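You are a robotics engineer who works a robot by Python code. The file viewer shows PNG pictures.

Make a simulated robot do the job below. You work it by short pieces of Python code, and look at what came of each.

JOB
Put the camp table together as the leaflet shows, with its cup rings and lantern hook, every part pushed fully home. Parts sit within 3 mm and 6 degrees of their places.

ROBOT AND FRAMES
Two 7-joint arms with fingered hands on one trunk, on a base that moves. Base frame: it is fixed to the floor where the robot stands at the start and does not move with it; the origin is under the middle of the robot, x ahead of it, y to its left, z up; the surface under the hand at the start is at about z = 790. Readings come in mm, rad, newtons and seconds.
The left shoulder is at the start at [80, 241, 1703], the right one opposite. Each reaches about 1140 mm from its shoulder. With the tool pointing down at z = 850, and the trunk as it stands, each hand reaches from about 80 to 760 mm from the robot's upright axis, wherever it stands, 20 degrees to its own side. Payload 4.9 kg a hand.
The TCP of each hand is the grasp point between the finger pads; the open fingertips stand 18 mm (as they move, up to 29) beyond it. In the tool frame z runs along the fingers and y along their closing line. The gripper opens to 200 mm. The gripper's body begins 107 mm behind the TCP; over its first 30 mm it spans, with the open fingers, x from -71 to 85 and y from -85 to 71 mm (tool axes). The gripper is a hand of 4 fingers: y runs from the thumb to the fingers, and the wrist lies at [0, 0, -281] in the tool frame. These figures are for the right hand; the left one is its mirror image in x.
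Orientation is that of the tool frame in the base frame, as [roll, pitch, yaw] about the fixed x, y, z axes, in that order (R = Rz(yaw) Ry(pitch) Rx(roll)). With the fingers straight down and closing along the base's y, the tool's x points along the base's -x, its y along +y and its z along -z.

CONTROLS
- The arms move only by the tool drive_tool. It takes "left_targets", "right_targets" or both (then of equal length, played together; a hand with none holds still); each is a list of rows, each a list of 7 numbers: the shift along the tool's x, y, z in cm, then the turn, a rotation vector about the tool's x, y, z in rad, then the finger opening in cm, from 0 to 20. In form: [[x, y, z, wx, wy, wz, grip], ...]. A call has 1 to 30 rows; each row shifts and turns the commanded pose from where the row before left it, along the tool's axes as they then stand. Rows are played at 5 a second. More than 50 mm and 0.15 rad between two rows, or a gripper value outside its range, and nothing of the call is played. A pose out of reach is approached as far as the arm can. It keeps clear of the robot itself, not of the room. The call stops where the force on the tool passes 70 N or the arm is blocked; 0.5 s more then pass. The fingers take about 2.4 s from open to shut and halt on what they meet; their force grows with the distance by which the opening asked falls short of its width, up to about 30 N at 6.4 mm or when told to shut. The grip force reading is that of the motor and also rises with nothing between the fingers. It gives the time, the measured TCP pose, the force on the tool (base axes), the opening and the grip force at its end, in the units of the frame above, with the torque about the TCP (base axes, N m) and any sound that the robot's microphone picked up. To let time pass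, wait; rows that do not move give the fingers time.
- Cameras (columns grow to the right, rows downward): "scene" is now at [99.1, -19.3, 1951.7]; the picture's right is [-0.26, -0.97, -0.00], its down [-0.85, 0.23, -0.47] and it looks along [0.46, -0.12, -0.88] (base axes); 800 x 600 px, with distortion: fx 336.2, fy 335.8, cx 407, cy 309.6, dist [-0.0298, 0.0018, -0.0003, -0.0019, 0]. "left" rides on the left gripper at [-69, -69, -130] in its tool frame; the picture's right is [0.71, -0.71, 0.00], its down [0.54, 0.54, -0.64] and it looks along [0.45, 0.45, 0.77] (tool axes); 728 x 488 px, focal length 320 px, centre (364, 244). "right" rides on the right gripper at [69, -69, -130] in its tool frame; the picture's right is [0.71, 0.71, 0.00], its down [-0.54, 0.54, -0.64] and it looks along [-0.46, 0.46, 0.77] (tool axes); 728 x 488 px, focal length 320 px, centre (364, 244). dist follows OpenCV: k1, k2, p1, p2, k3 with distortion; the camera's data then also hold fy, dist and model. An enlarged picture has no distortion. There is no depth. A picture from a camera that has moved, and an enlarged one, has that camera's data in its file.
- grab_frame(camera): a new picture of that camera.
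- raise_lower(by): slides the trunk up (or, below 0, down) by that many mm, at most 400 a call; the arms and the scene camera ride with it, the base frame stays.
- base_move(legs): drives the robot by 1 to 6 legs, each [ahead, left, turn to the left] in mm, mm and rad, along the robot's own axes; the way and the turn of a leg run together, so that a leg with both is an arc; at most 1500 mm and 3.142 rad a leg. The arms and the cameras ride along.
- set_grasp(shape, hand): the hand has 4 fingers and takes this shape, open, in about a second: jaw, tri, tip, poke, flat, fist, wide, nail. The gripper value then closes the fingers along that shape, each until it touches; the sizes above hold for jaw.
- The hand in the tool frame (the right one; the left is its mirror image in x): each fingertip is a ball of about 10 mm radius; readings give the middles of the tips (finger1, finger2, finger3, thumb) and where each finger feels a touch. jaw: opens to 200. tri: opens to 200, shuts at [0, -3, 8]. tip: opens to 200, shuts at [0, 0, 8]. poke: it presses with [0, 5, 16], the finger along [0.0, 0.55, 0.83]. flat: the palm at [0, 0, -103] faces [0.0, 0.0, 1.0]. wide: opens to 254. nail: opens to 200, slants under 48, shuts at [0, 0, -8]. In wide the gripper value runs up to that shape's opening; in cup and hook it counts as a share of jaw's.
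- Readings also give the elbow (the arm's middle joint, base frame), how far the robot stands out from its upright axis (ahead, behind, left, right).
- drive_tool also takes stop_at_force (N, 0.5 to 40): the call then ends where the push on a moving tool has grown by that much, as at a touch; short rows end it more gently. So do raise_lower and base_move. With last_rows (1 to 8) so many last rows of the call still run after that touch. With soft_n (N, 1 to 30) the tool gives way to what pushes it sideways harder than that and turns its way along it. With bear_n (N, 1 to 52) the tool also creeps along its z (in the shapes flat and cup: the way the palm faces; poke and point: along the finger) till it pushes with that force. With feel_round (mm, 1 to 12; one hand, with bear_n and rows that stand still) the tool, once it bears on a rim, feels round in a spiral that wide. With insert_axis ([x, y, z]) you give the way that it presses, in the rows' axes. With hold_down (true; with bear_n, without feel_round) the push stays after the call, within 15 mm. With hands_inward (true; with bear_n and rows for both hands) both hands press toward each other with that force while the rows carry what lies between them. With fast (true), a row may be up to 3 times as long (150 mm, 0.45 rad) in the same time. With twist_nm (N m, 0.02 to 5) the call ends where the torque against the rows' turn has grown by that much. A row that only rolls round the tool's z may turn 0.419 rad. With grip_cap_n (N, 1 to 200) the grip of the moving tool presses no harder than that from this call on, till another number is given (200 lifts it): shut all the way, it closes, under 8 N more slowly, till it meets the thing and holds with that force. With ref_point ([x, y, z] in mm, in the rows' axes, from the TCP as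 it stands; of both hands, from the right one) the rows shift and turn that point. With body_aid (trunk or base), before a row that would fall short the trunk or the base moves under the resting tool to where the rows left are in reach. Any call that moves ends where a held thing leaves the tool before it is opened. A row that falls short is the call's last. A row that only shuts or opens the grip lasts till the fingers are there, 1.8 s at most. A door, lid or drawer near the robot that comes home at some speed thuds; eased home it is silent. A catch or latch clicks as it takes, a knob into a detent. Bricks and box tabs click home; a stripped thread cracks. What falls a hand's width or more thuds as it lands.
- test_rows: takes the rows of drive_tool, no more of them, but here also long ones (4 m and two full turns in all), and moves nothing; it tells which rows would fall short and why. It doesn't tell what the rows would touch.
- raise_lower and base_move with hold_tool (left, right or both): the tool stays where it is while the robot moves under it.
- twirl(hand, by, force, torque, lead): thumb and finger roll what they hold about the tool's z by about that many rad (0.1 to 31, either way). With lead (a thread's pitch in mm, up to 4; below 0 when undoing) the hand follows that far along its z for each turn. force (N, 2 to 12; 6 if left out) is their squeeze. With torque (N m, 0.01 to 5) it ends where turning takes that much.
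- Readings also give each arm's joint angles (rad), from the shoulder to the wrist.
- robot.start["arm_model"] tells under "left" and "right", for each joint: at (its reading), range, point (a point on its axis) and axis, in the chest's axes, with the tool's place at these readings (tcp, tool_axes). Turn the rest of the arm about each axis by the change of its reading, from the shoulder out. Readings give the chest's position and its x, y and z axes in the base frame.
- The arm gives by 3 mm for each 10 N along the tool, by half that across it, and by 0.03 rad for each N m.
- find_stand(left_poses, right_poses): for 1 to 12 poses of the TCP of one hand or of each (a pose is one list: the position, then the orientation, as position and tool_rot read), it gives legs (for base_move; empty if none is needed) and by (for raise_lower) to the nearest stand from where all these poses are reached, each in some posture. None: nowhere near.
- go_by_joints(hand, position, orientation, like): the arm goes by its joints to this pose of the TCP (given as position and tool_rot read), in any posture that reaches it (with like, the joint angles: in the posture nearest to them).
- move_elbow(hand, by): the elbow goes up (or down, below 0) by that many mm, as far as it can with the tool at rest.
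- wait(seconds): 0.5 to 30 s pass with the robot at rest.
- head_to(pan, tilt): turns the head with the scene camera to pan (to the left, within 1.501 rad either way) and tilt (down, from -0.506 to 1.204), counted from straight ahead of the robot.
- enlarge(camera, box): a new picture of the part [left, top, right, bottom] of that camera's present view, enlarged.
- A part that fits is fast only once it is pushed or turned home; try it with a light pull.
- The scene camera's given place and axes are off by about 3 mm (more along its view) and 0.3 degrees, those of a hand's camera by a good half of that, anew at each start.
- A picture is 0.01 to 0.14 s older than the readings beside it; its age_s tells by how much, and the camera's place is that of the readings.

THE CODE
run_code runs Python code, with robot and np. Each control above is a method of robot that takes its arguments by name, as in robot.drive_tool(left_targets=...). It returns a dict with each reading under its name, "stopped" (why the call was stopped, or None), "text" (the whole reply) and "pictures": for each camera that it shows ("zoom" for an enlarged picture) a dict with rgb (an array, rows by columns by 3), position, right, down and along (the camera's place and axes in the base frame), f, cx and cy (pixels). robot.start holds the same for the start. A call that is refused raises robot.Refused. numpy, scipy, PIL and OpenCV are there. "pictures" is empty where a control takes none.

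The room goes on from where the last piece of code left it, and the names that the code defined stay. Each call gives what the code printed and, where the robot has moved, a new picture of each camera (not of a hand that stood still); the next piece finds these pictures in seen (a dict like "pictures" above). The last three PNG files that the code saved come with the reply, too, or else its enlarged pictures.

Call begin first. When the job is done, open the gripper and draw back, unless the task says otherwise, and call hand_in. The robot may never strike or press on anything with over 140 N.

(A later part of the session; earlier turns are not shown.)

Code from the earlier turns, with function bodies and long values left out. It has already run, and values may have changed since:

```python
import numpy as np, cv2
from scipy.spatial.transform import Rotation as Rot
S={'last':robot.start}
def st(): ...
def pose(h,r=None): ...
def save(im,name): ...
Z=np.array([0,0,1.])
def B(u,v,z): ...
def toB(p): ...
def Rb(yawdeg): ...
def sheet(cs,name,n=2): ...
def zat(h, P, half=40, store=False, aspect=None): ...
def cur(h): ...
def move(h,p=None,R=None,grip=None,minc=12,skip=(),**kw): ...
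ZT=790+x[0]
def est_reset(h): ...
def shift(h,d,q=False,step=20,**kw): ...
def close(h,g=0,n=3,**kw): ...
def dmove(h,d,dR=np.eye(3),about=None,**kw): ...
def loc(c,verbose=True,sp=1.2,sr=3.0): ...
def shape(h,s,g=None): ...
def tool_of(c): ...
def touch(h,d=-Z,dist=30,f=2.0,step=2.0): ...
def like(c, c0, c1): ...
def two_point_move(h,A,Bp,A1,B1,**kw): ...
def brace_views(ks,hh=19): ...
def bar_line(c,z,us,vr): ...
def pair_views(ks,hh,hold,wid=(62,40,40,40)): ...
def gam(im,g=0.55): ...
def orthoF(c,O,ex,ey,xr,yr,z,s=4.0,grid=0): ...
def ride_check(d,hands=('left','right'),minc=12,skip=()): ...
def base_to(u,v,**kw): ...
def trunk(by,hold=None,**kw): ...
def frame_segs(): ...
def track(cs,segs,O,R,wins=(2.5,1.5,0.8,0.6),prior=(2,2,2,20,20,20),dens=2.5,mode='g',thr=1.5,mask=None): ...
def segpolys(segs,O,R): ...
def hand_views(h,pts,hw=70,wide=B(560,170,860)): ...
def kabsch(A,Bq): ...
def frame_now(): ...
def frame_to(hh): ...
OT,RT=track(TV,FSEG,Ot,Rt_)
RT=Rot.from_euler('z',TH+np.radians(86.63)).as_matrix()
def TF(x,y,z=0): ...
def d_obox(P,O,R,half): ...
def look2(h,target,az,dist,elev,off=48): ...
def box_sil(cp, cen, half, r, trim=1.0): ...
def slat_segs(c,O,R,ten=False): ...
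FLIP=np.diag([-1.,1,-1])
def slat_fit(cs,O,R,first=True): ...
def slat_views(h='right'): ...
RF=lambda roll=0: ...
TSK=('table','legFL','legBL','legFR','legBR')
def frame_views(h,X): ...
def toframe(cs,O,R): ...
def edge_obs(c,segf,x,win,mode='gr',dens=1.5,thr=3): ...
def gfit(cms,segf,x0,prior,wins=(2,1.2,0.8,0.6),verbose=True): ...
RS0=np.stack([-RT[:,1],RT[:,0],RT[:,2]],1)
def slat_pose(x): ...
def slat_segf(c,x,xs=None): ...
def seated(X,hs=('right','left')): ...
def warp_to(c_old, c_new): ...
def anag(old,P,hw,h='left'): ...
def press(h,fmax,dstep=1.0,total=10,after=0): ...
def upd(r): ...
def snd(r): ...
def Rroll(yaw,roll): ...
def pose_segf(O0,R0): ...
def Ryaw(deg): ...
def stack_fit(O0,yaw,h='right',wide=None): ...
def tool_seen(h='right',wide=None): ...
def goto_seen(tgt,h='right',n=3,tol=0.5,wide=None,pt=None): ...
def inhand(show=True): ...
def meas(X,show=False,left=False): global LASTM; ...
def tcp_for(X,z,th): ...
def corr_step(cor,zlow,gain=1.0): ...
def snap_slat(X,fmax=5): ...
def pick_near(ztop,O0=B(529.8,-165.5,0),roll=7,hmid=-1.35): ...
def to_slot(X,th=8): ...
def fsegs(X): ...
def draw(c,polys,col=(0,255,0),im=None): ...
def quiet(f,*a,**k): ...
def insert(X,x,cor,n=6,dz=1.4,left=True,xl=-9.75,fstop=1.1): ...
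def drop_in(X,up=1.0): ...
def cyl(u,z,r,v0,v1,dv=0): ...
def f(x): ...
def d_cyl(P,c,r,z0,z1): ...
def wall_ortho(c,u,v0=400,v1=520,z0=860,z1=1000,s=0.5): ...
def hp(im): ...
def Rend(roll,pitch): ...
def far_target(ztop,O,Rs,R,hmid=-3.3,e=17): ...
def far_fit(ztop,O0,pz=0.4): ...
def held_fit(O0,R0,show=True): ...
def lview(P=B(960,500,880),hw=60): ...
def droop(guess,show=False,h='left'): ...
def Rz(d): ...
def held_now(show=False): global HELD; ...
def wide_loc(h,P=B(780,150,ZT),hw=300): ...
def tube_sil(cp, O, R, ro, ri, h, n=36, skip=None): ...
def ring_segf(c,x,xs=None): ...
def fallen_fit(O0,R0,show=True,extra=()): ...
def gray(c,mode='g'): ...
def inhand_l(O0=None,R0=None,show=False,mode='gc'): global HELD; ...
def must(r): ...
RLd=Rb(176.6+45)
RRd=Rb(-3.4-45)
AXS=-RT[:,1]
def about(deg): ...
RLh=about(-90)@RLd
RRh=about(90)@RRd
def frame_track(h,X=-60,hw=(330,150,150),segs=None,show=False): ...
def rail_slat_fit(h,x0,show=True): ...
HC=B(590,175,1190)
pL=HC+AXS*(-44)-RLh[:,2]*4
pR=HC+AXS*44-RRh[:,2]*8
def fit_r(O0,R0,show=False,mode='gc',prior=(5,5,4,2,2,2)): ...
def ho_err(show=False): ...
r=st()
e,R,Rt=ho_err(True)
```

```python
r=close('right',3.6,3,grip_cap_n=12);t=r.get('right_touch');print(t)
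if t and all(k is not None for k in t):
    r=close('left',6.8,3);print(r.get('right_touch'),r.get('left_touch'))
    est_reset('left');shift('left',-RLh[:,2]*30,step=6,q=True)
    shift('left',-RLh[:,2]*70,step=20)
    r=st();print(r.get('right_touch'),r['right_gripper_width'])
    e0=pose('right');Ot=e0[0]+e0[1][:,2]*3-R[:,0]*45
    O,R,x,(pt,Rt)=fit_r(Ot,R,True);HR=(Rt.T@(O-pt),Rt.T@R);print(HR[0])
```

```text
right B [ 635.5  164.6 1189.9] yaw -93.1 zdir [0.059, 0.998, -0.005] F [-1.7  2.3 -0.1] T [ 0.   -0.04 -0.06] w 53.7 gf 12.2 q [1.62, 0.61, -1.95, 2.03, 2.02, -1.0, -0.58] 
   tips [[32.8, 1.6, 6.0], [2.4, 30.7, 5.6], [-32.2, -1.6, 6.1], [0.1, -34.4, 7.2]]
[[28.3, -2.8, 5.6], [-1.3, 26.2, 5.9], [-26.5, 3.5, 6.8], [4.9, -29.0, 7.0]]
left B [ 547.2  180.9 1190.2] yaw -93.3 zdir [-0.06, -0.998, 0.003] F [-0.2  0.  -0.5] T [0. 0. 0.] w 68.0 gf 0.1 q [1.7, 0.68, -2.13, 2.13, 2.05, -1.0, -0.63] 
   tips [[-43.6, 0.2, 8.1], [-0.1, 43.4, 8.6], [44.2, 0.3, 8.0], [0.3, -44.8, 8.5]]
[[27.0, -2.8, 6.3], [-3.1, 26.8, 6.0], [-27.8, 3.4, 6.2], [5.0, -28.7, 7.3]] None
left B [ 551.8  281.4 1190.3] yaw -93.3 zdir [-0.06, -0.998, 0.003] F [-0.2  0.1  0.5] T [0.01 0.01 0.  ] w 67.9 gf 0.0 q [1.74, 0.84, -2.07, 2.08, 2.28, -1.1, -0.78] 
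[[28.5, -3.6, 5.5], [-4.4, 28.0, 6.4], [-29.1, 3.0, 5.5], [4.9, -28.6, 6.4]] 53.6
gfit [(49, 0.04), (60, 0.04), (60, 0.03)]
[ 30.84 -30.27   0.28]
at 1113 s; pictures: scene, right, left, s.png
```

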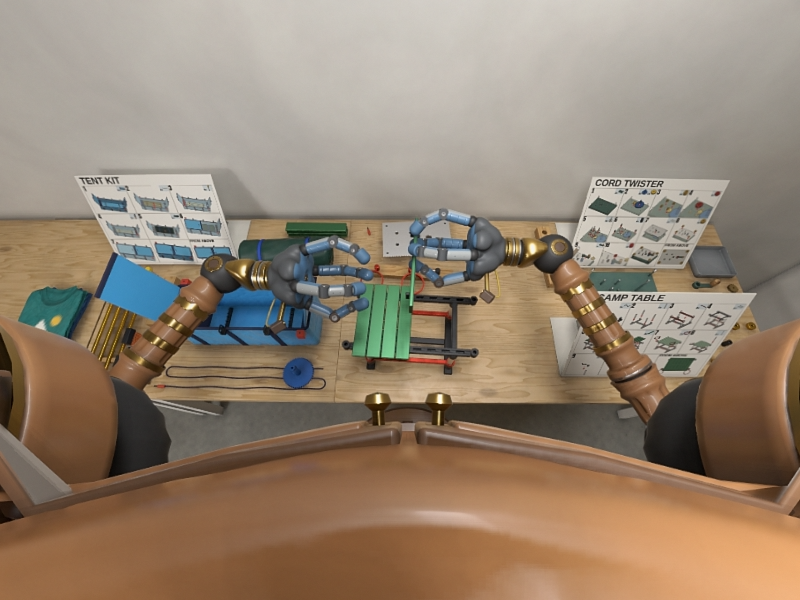

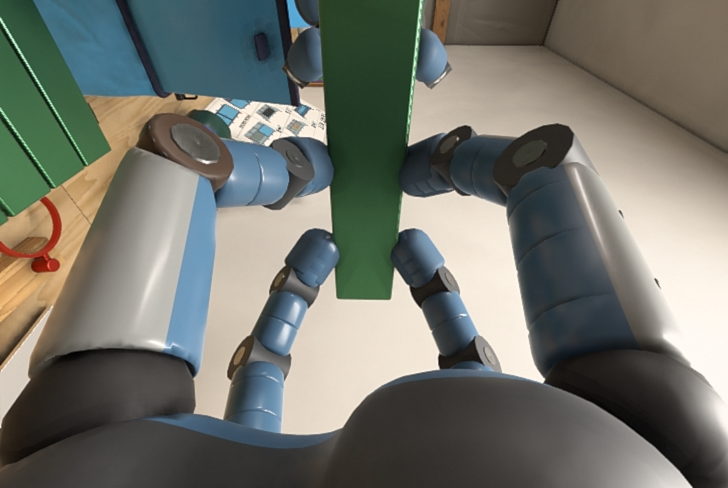

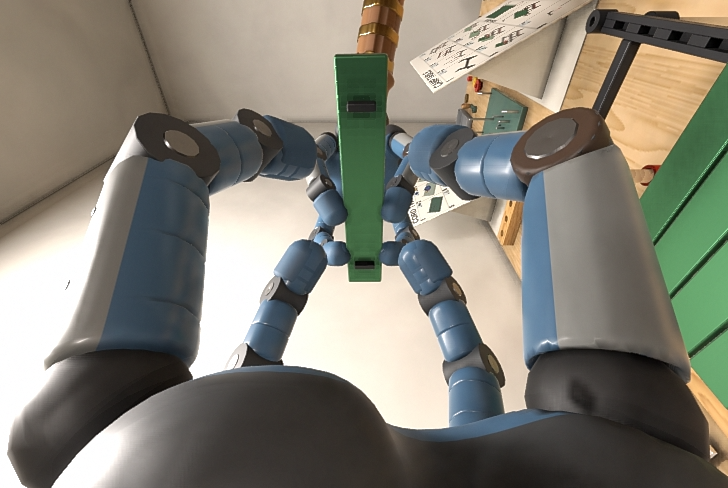

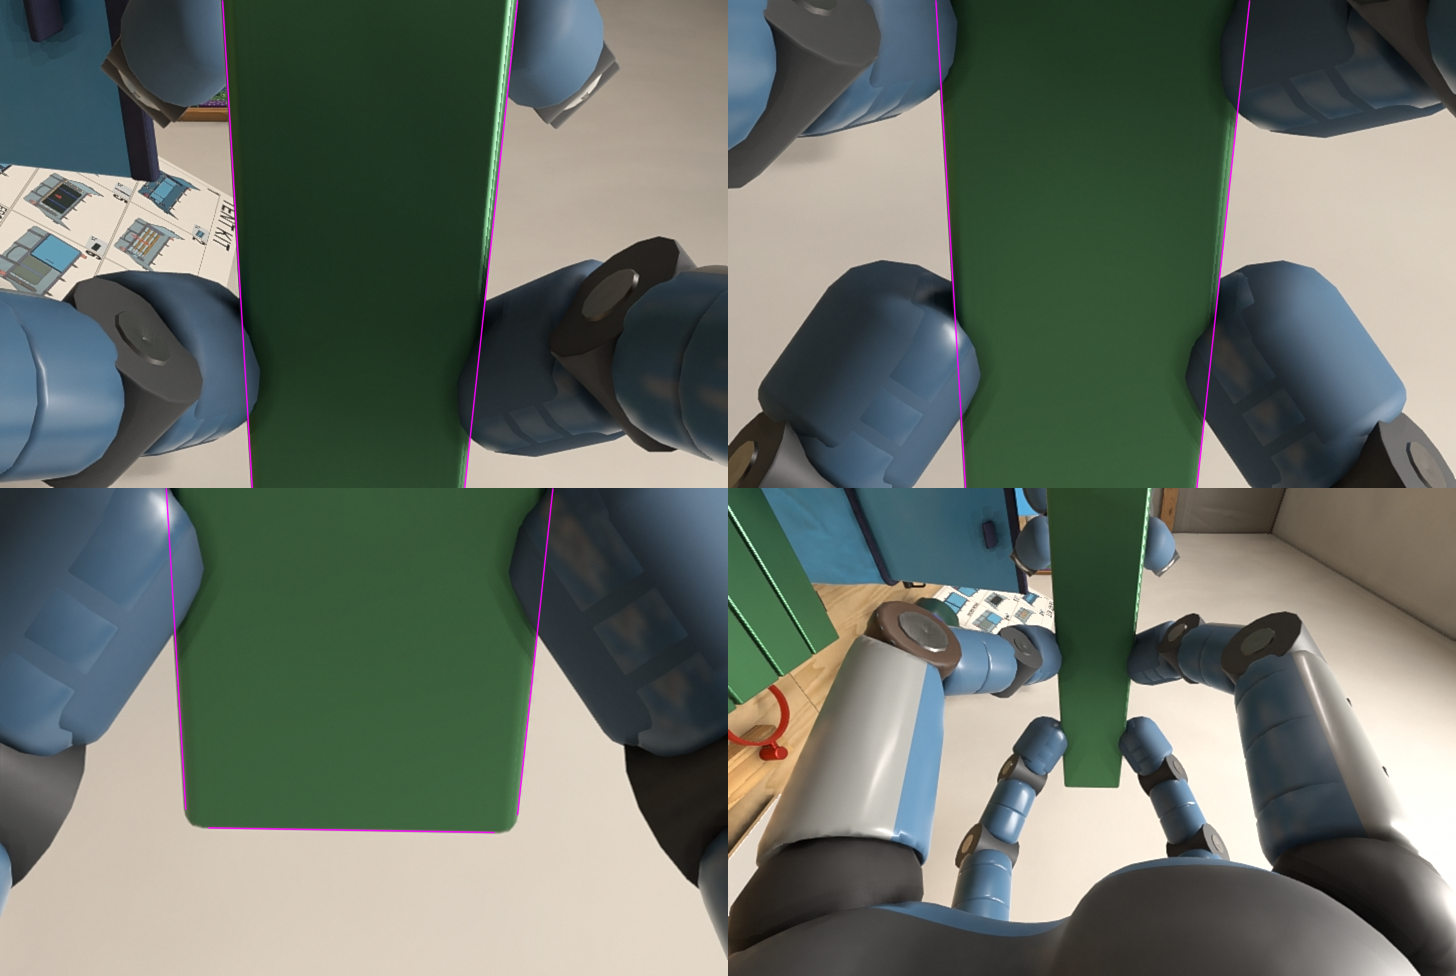

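```python
must(move('left',B(580,400,1220),about(-45)@RLd,step=25,astep=0.1,q=True))
must(move('left',B(600,450,1220),Rb(200),step=25,astep=0.1))
est_reset('right')
must(move('right',B(630,170,1150),about(45)@RRd,step=18,astep=0.06,q=True))
must(move('right',TF(50,-43.5,110),RRd,step=18,astep=0.06,skip=TSK,q=True))
must(move('right',TF(50,-43.5,38),RRd,step=12,skip=TSK));r=st();print(r.get('right_touch'))
r=touch('right',dist=16,f=1.0,step=1.5);print(RT.T@(pose('right')[0]-OT),r.get('right_touch'))
```

```text
left B [ 598.7  450.8 1220.6] yaw -159.7 zdir [-0.004, 0.001, -1.0] F [-0.1 -0.  -0.4] T [ 0.01 -0.04 -0.01] w 67.9 gf 0.0 q [1.14, 1.85, -1.79, 2.42, 1.6, -1.22, 0.02] 
right B [607.6 219.5 985.6] yaw -48.4 zdir [0.002, 0.002, -1.0] F [ 0.3 -0.1  0.1] T [-0.02 -0.01 -0.02] w 54.1 gf 12.1 q [0.45, 1.13, -1.9, 1.98, 1.03, -1.47, 0.92] 
[[27.9, -1.7, 5.8], [-3.9, 29.7, 7.1], [-28.7, 3.2, 6.9], [5.0, -28.1, 7.1]]
right B [608.8 218.2 974.7] yaw -48.4 zdir [0.002, 0.002, -1.0] F [-0.   0.4 -0.5] T [ 0.03 -0.05  0.01] w 54.5 gf 12.3 q [0.45, 1.11, -1.91, 1.96, 1.01, -1.46, 0.91] STOP:stopped in row 9 (right hand): the force on the tool changed by as much as was asked; the commanded pose now lies on the row's line, as far along as the tool got
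[ 47.83 -43.77  27.54] [[28.8, -2.1, 6.1], [-4.7, 29.1, 7.4], [-29.4, 4.0, 5.6], [5.5, -28.7, 6.0]]
at 1130 s; pictures: scene, right, left
```

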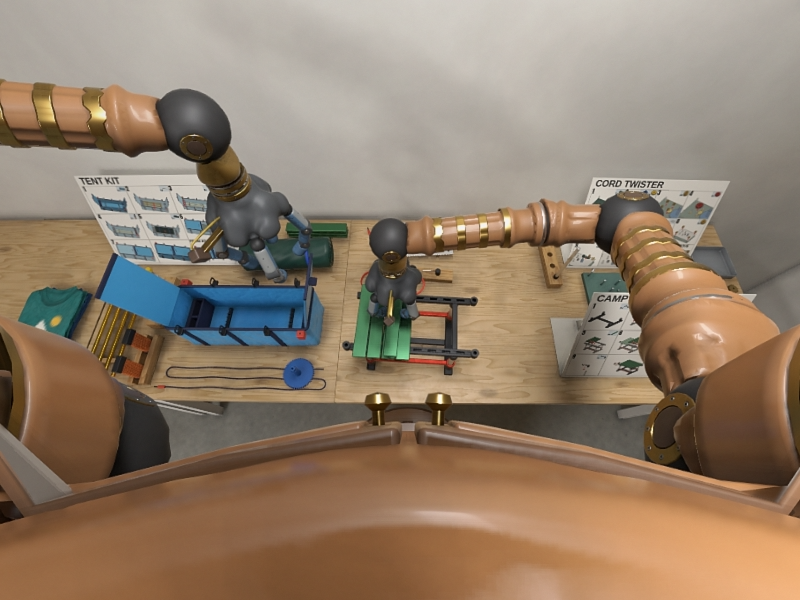

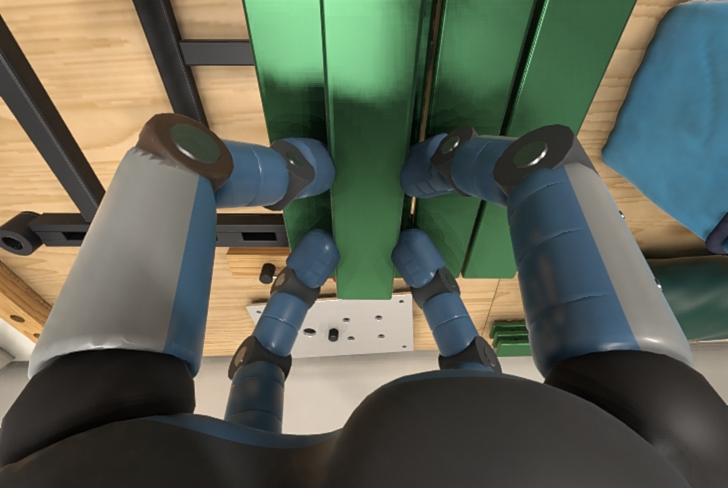

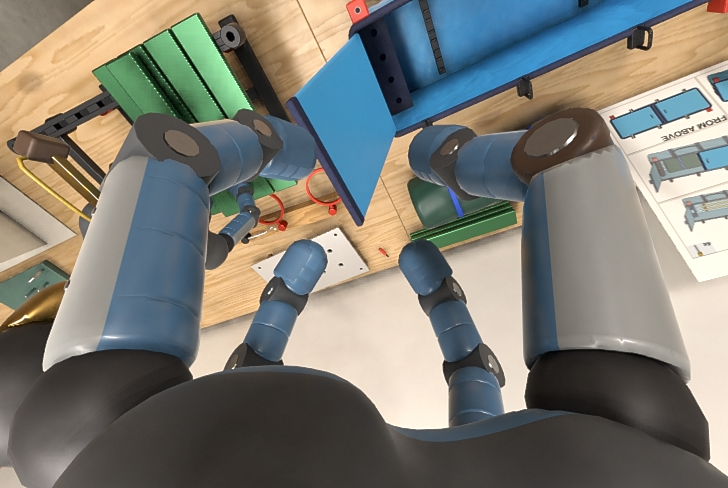

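```python
close('right',6.6,3);est_reset('right');shift('right',[0,0,45],step=10,q=True)
shape('right','tip',4.5);est_reset('right')
must(move('right',TF(48,0,56),RF(5),skip=TSK,step=20,astep=0.1));st()
def rviews(pts,wide=None):
    p,R=pose('right');pb=toB(p)
    c0=zat('right',B(pb[0]+40,pb[1]-70,ZT) if wide is None else wide,340);c1=loc(c0)
    return [like(zat('right',P,hw),c0,c1) for P,hw in pts]+[c1]
def rtrack(X,extra=()):
    pts=[(TF(X-38,74.5,0),130),(TF(X-25,-74.5,0),70),(TF(X+30,74.5,0),90),(TF(max(X-125,-165),-74.5,0),90)]
    v=rviews(pts+list(extra));fv=v[:4]+v[-1:];segs=fsegs(X)
    O,R=track(fv,segs,OT,RT,prior=(2,2,0.4,1.5,1.5,8),wins=(2.5,1.5,1.0,0.6))
    return toframe(v[4:-1],O,R),fv,O,R,segs
def plat_fit(x0,show=True):
    Os,Rs=slat_pose(np.array(x0,float))
    cs,fv,O,R,segs=rtrack(18.5,[(Os+Rs@[s,0,0],hw) for s,hw in ((-88,90),(0,100),(82,55))])
    x=gfit([(c,m) for c in cs for m in ('gr','g')],slat_segf,np.array(x0,float),(3,3,0.2,0.15,0.2,2),wins=(3,2,1.2,0.8,0.6));print('slat',x)
    if show: sheet([draw(c,[np.array(s) for s in slat_segf(c,x)],(255,0,255)) for c in cs]+[draw(fv[-1],segpolys(segs,O,R))],'s.png')
    return x,tool_of(cs[0])
xs,(pt,Rt)=plat_fit([48,0,23.8,0,0,0]);print(RT.T@(pt-OT),RT.T@(pose('right')[0]-OT))
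```

```text
right B [608.7 218.2 975.2] yaw -48.4 zdir [0.002, 0.002, -1.0] F [ 0.4 -0.4  1.8] T [-0.02  0.04  0.02] w 67.3 gf 0.0 q [0.45, 1.11, -1.91, 1.96, 1.01, -1.46, 0.9] 
   tips [[42.1, 0.7, 7.6], [0.1, 41.7, 7.5], [-42.0, -0.2, 7.5], [-0.2, -42.8, 8.1]]
right B [ 608.4  218.1 1018.3] yaw -48.4 zdir [0.002, 0.002, -1.0] F [ 0.9 -0.5  0. ] T [-0.01 -0.02  0.04] w 45.8 gf 0.1 q [0.45, 1.15, -1.85, 2.02, 1.07, -1.52, 0.92] 
   tips [[145.3, 0.0, -12.7], [0.2, 32.1, 8.5], [-143.7, -0.2, -10.4], [0.7, -32.3, 8.1]]
right B [ 564.1  222.3 1003.6] yaw -3.1 zdir [-0.0, 0.087, -0.996] F [-0.2 -1.7 -0.4] T [ 0.09  0.02 -0.04] w 45.8 gf 0.0 q [0.46, 1.24, -2.0, 2.12, 1.04, -1.32, 0.27] 
loc n 414 corr [ 0.17  0.67  0.52  0.45  0.34 -0.23] med 0.11
track shift [0.49 0.09 0.24] rot mrad [0.27 0.31 2.99] n 182 med 0.2
gfit [(73, 0.12), (73, 0.12), (92, 0.2), (93, 0.11), (65, 0.06), (64, 0.1)]
slat [49.09 -2.03 24.48 -0.03 -0.27 -1.04]
[48.34 -0.11 56.92] [49.24  0.85 56.44]
at 1140 s; pictures: scene, right, s.png
```

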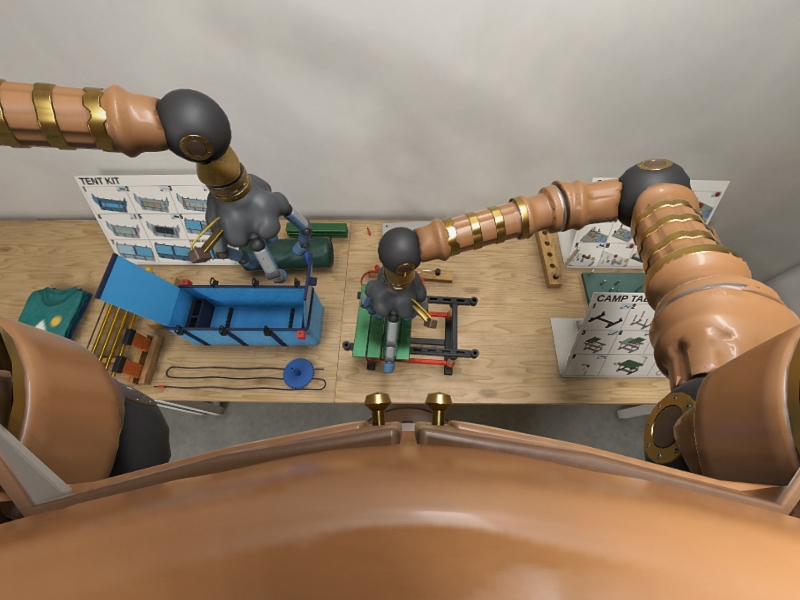

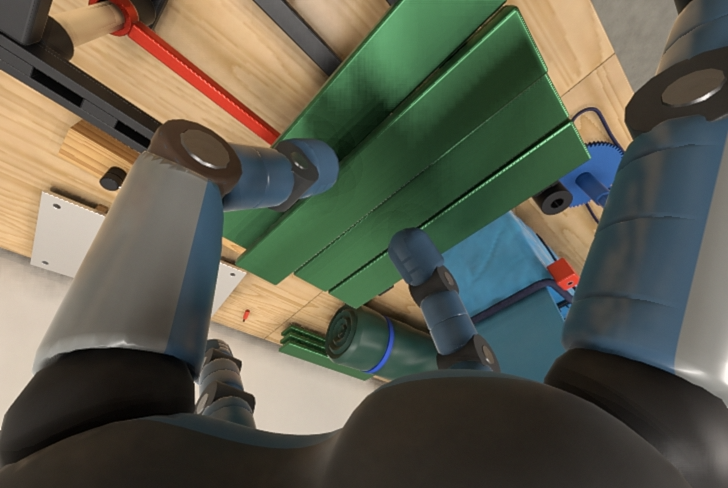

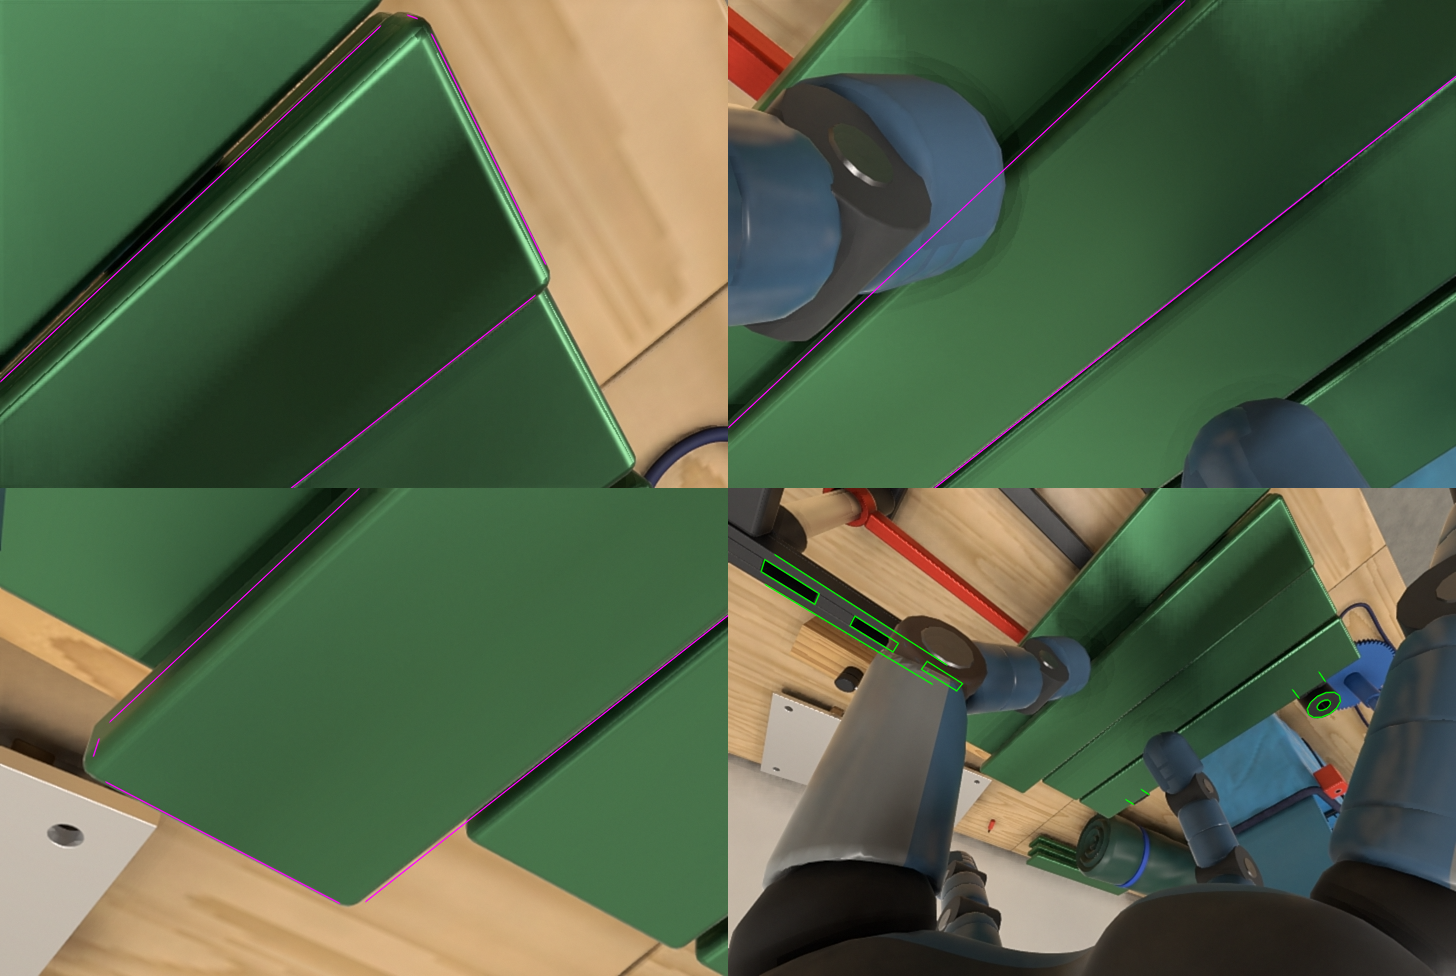

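```python
def tool_in_frame():
    cs,fv,O,R,segs=quiet(rtrack,18.5,[(TF(48,0,20),200)]);return tool_of(cs[0])
def plat_pick(X0,Y0,pt):
    Rg=RF(5);tg=TF(X0,Y0,23.2)-Rg@[0,0,8]
    shift('right',tg+Z*7-pt,step=8,q=True);st()
    for i in range(4):
        pt,Rt=tool_in_frame();e=tg-pt;print('  err',RT.T@e)
        if np.linalg.norm(e)<0.7: break
        shift('right',e*(1 if i==0 else 0.8),step=4,q=True);st()
    close('right',2.0,3,grip_cap_n=6);st()
    must(shift('right',[0,0,16],step=4,q=True));r=st();print(r.get('right_touch'),r['right_gripper_width'])
    return r
r=plat_pick(48.3,-1.7,pt)
INH=[0,0,7.2,-5]
def meas2(X,show=False,left=False):
    global LASTM
    p,R_=pose('right')
    sv,fv,O,R,segs=rtrack(X,[(p+R_@[x,0,6],hw) for x,hw in ((92,90),(0,110),(-75,60))])
    pr,Rr=tool_of(sv[0]);cms=[(c,'gr') for c in sv];lvs=[]
    x0=np.r_[RT.T@(pr+Rr@INH[:3]-OT),np.degrees(RT.T@Rot.from_matrix(Rr@FLIP@Rot.from_rotvec(np.radians([INH[3],0,0])).as_matrix()@RS0.T).as_rotvec())]
    x=gfit(cms,slat_segf,x0,(2,2,1.5,2,1.0,2),wins=(2.5,1.8,1.2,0.8,0.6))
    print('slat',x,'hand',x0)
    if left:
        c0,c1=wide_loc('left',B(560,60,ZT),200)
        lv=[like(zat('left',P,hw),c0,c1) for P,hw in ((TF(-110,74.5,0),45),(TF(-110,-74.5,0),45),(TF(165,74.5,7),40))]
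        Ol,Rl=track(lv,segs,OT,RT,prior=(2,2,0.5,2,2,6),wins=(2.5,1.5,1.0,0.6))
        lvs=toframe([like(zat('left',TF(X,y,x[2]),34),c0,c1) for y in (90,40,-85)],Ol,Rl)
        x=gfit(cms+[(c,'gr') for c in lvs],slat_segf,x,(2,2,2,2,1.5,2),wins=(1.8,1.2,0.8,0.6));print('both',x)
    Os,Rs=slat_pose(x);tb=-15.7;cor=[]
    for nm,sx in (('front',-74.5),('back',74.5)):
        cc=[(RT.T@(Os+Rs@[sx,sy,tb]-OT)-[X,-sx,0]).round(2) for sy in (-10.1,10.1)];cor.append(cc)
        print('  ',nm,'tenon corners',cc)
    if show: sheet([draw(c,segpolys(segs,O,R)) for c in (fv[0],fv[-1])]+[draw(c,[np.array(s) for s in slat_segf(c,x)],(255,0,255)) for c in (sv[0],sv[2])]+[draw(c,[np.array(s) for s in slat_segf(c,x)],(255,0,255),im=gam(c['rgb']))[::-1,::-1] for c in lvs[::2]],'m.png')
    return x,np.array(cor)
meas=meas2
X=-18.3
if 28<r['right_gripper_width']<37:
    p,R=tcp_for(X,40,8);must(move('right',p,R,skip=TSK,step=10,astep=0.05,q=True))
    p,R=tcp_for(X,24,8);must(move('right',p,R,skip=TSK,step=8))
    must(move('left',B(575,345,1165),Rb(135),grip=14,step=25));st()
    x,cor=meas(X,True,True)
```

```text
err [-0.56  0.06 -6.19]
  err [ 0.03  0.42 -0.33]
right B [565.3 221.  977.5] yaw -3.3 zdir [0.001, 0.087, -0.996] F [-0.3  0.1 -0.1] T [-0.02  0.   -0.01] w 31.7 gf 6.3 q [0.45, 1.22, -2.03, 2.08, 1.01, -1.29, 0.26] 
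   tips [[127.7, -0.1, 1.2], [-0.1, 26.0, 7.8], [-126.1, 0.0, 2.7], [0.5, -24.6, 8.3]]
[None, [-0.2, 17.9, 9.5], None, [-0.4, -17.7, 8.6]] 31.7
right B [560.9 152.6 978. ] yaw -3.2 zdir [0.016, 0.227, -0.974] F [ 1.2  0.4 -2. ] T [ 0.    0.   -0.02] w 31.7 gf 5.8 q [0.74, 1.25, -2.15, 2.21, 0.92, -1.12, 0.15] 
left B [ 574.4  344.9 1165.8] yaw 135.1 zdir [-0.007, 0.004, -1.0] F [ 0.2 -0.8 -0.7] T [0.02 0.05 0.03] w 139.3 gf 0.1 q [0.83, 1.76, -1.92, 2.44, 1.42, -1.21, -0.76] 
loc n 537 corr [ 1.02 -0.73 -0.36  1.4   0.86  0.33] med 0.14
track shift [ 0.   -0.07  0.77] rot mrad [-0.61 -0.27  3.3 ] n 235 med 0.18
gfit [(57, 0.02), (130, 0.11), (98, 0.1)]
slat [-21.22  -1.12  25.04   0.25  -9.15  -0.75] hand [-21.2   -0.83  24.22   0.    -8.17  -0.04]
loc n 234 corr [-1.29 -0.37  0.9   0.95 -0.69 -0.81] med 0.13
track shift [0.6  0.08 0.94] rot mrad [-0.48 -1.05  2.02] n 309 med 0.11
gfit [(58, 0.1), (137, 0.16), (98, 0.11), (89, 0.08), (108, 0.04), (104, 0.04)]
both [-20.9   -0.92  24.6    0.01  -7.94  -0.88]
   front tenon corners [array([-9.3 , -0.79,  7.74]), array([10.71, -1.09, 10.53])]
   back tenon corners [array([-11.57,  -0.77,   7.57]), array([ 8.44, -1.08, 10.36])]
at 1152 s; pictures: scene, right, left, m.png
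```

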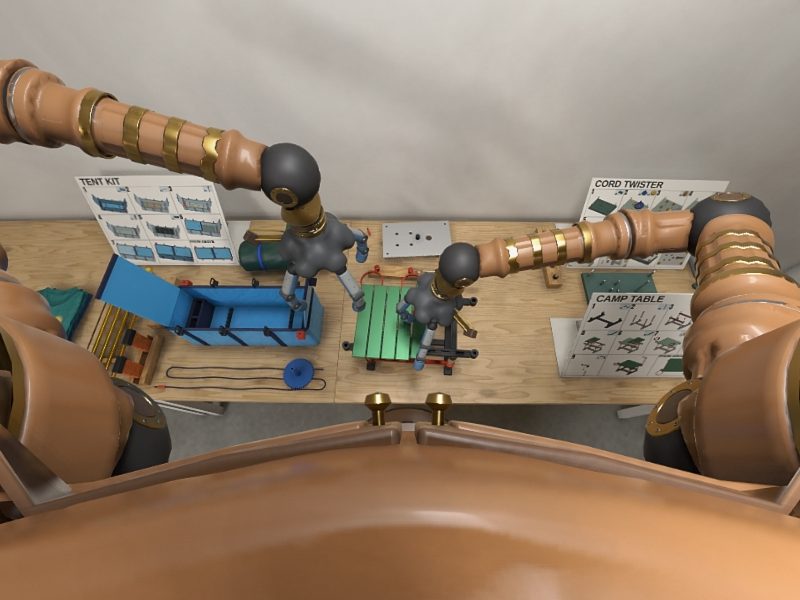

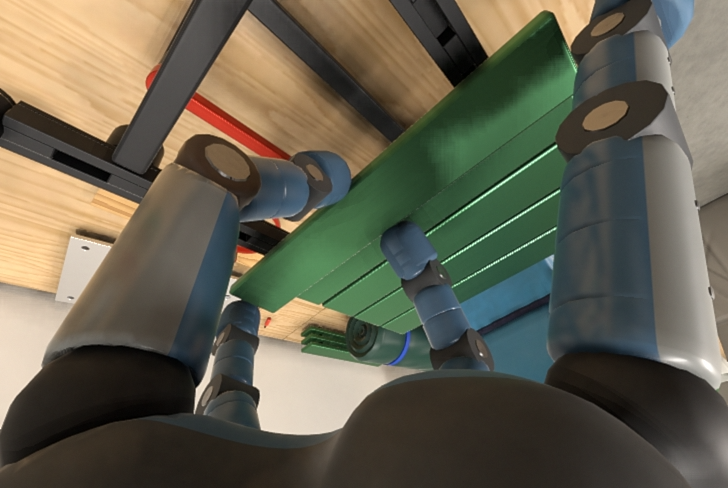

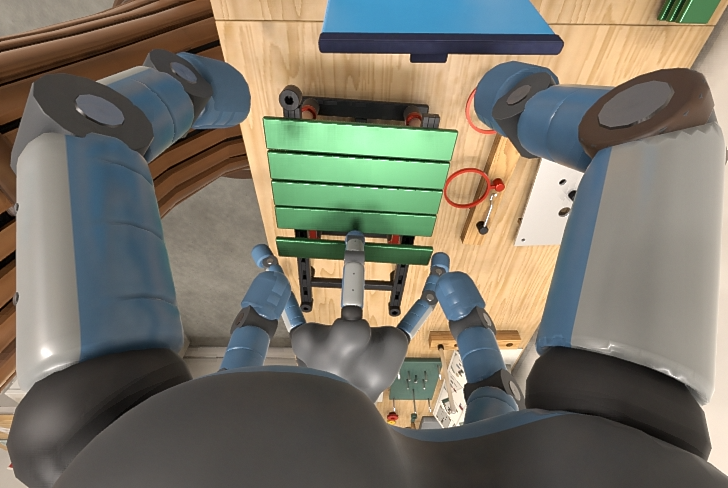

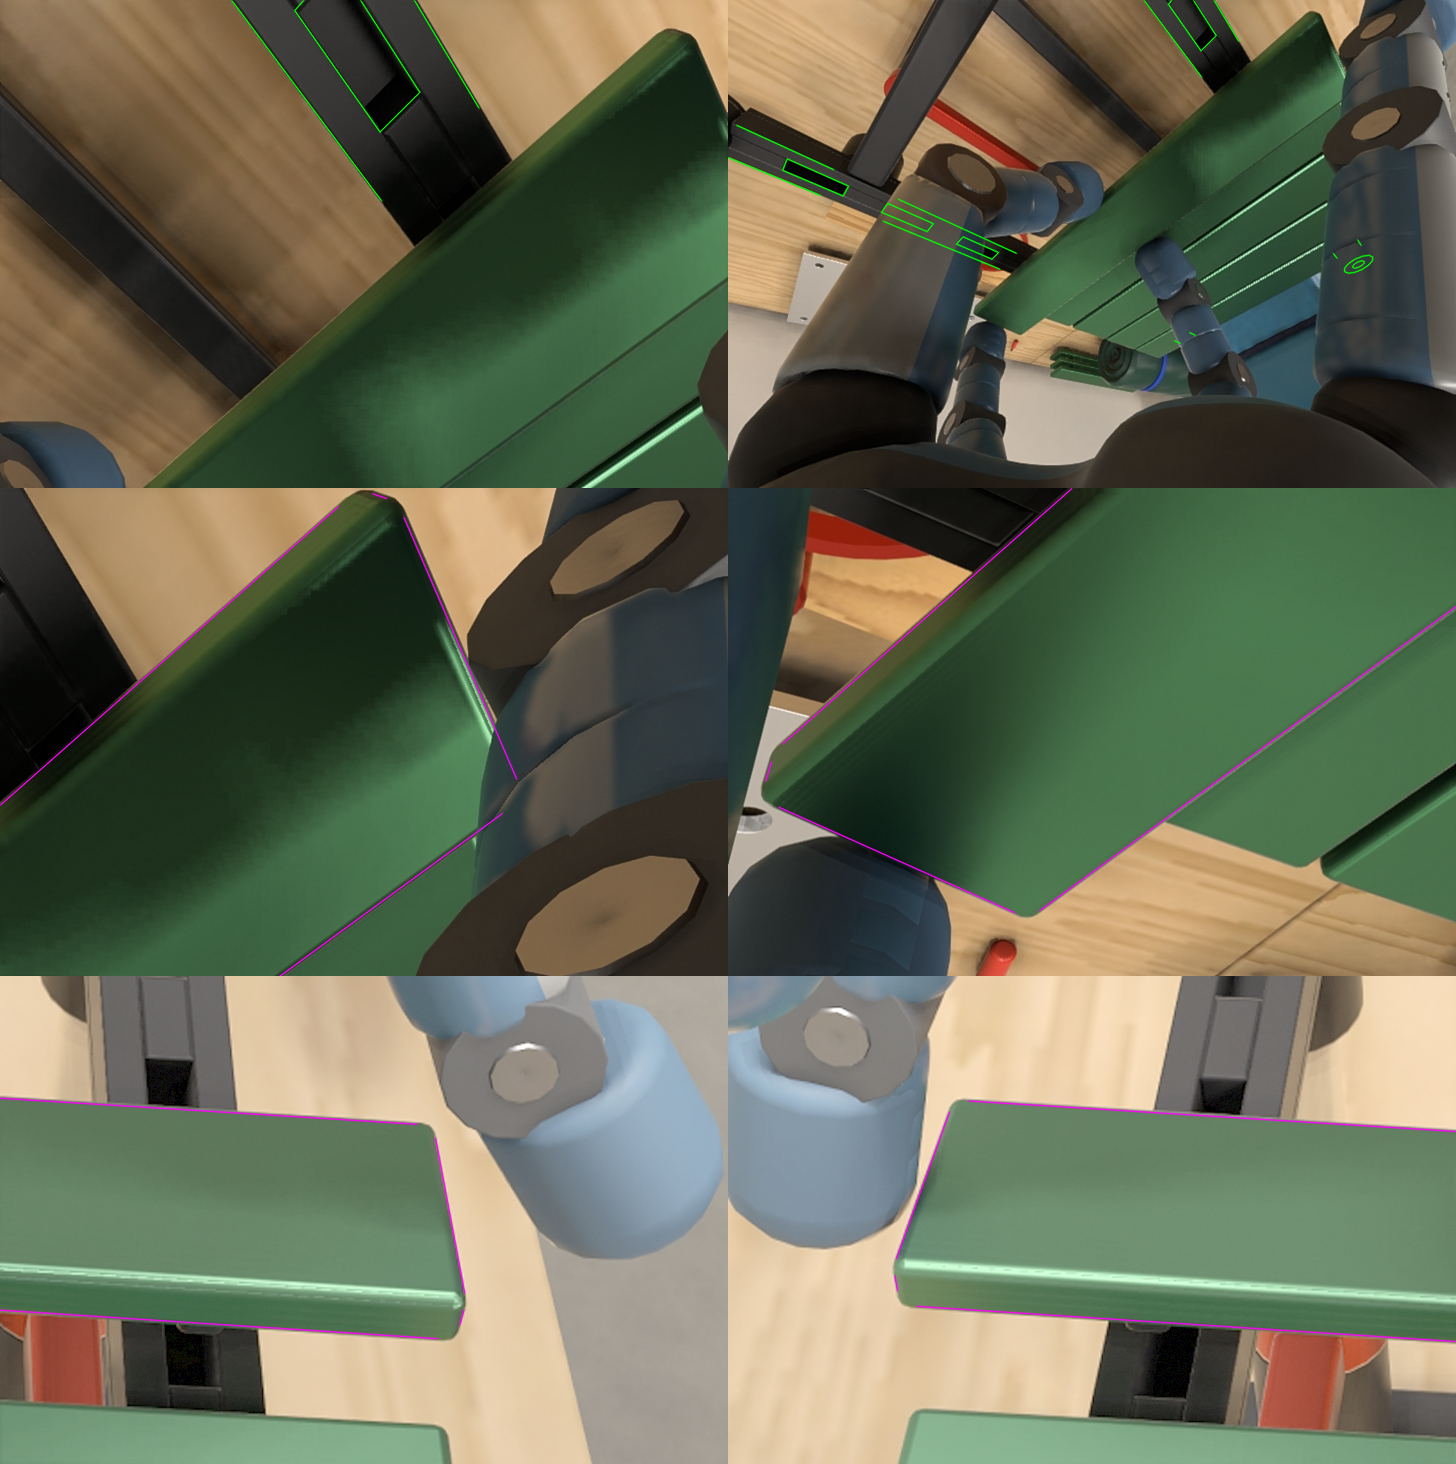

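```python
st();x,cor=quiet(meas,X,False,True);print(x)
def corr_full(x,cor,zlow):
    d=np.array([-9.75-cor[:,0,0].mean(),-cor[:,:,1].mean(),zlow-cor[:,0,2].min()])
    if abs(x[5])>0.25: dmove('right',RT@d,Rz(-x[5]),about=slat_pose(x)[0],q=True)
    else: shift('right',RT@d,step=3,q=True)
    st();st();x,cor=quiet(meas,X,False,True);print('slat',x,'low',cor[0,0],cor[1,0]);return x,cor
x,cor=corr_full(x,cor,4.5)
x,cor=corr_full(x,cor,2.0)
```

```text
[-20.92  -0.88  24.6   -0.02  -7.91  -0.85]
slat [-21.22  -0.02  20.82   0.13  -9.    -0.37] low [-9.98  0.07  3.93] [-10.9    0.08   3.53]
slat [-20.66  -0.29  19.36   0.25  -9.01   0.07] low [-9.99 -0.23  2.58] [-9.75 -0.23  1.96]
at 1156 s; pictures: scene, right, 2923_zoom.png, 2925_zoom.png, 2927_zoom.png
```

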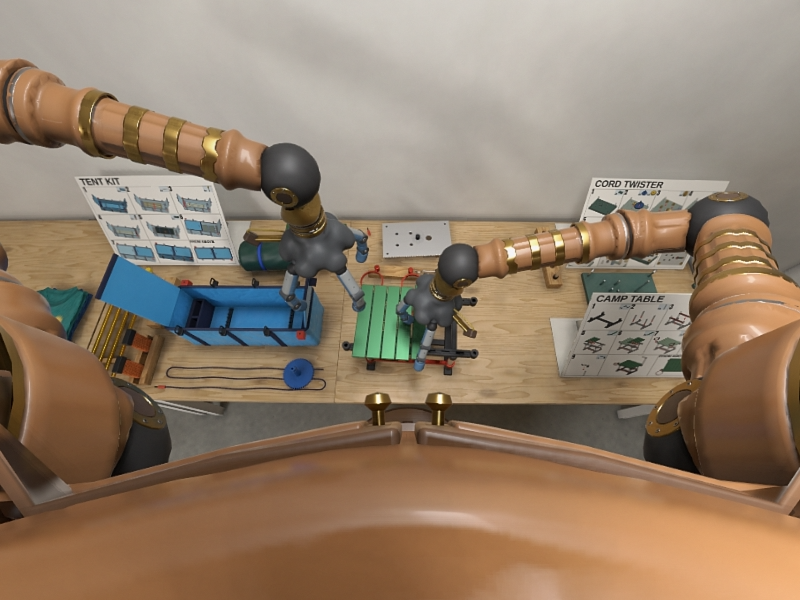

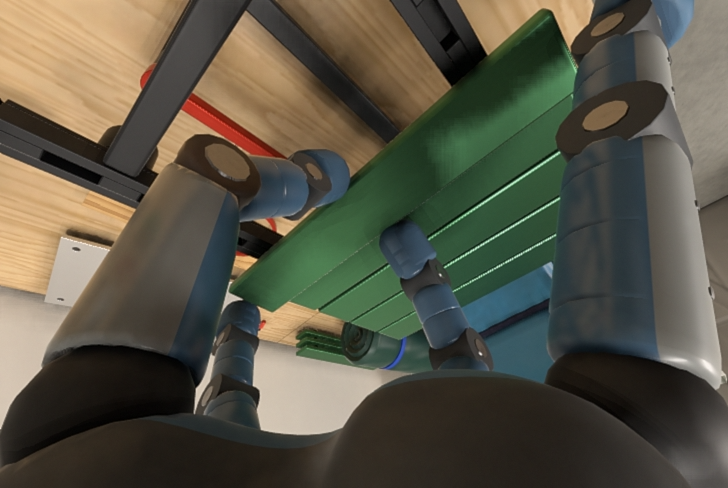

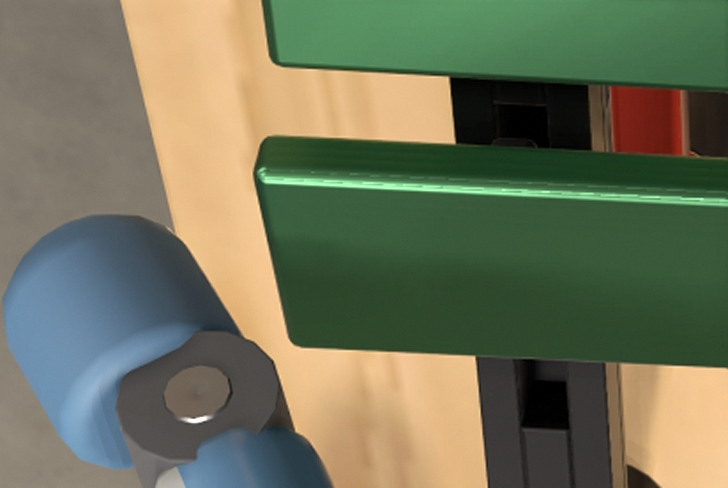

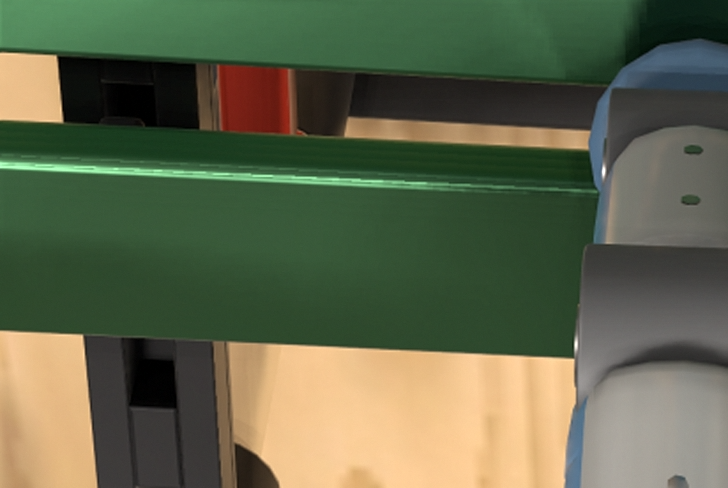

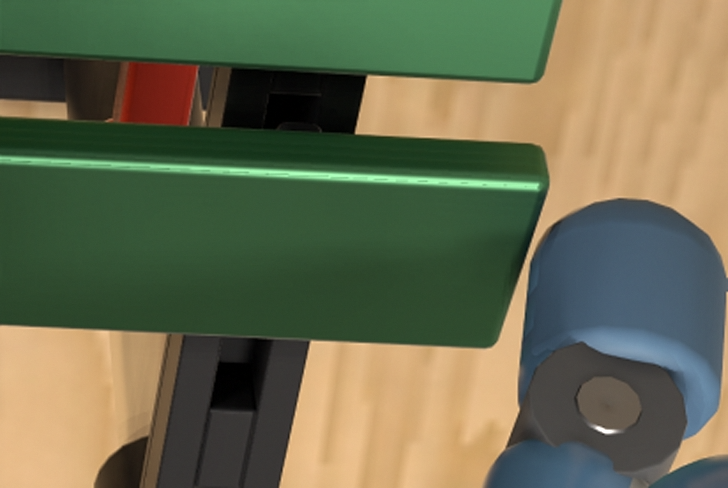

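```python
def seated_l(X):
    c0,c1=quiet(wide_loc,'left',B(560,60,ZT),200)
    lv=[like(zat('left',P,hw),c0,c1) for P,hw in ((TF(-110,74.5,0),45),(TF(-110,-74.5,0),45),(TF(165,74.5,7),40))]
    Ol,Rl=quiet(track,lv,fsegs(X),OT,RT,prior=(2,2,0.5,2,2,6),wins=(2.5,1.5,1.0,0.6))
    cs=toframe([like(zat('left',TF(X+10,y,8),40),c0,c1) for y in (85,-85)],Ol,Rl)
    x0=np.array([X,0,7.9,0,0,0])
    sheet([draw(c,[np.array(s) for s in slat_segf(c,x0)],(255,0,255),im=gam(c['rgb']))[::-1,::-1] for c in cs],'a.png')
def drop_in(X,up=0.7):
    shift('right',[0,0,up],step=3,q=True);close('right',4.0,3);st();seated_l(X)
x,cor=insert(X,x,cor,n=7,dz=1.2,fstop=0.6)
if cor[:,0,2].max()<-1.8: drop_in(X)
else: seated_l(X)
```

```text
d [ 0.08  0.08 -1.2 ] F [-0.2 -0.5 -0.6] low [-10.15  -0.5    1.41] [-9.84 -0.49  0.81] high z [4.4 3.8] roll -8.5
d [ 0.17  0.26 -1.2 ] F [ 0.1  0.1 -0.2] low [-9.68  0.45  0.76] [-9.31  0.45  0.23] high z [3.75 3.23] roll -8.5
d [-0.18 -0.4  -1.2 ] F [-0.3 -0.3 -0.3] low [-9.26 -0.62 -0.83] [-9.04 -0.62 -1.1 ] high z [2.14 1.87] roll -8.5
d [-0.42  0.35 -1.2 ] F [-0.1  0.5 -0.1] low [-9.64  0.11 -2.09] [-9.18  0.11 -2.61] high z [0.92 0.4 ] roll -8.6
d [-0.24 -0.17 -1.2 ] F [0. 0. 1.] low [-9.91  0.05 -2.26] [-9.69  0.05 -3.03] high z [ 0.72 -0.05] roll -8.5
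right B [560.2 151.8 967.7] yaw -2.2 zdir [0.007, 0.226, -0.974] F [-0.2  1.3 -0.8] T [-0.01 -0.02 -0.02] w 40.4 gf 0.0 q [0.73, 1.24, -2.17, 2.19, 0.9, -1.1, 0.13] 
   tips [[141.8, -0.6, -8.7], [0.3, 30.0, 7.7], [-140.1, -0.1, -8.3], [-0.1, -29.4, 7.9]]
at 1164 s; pictures: scene, right, a.png
```

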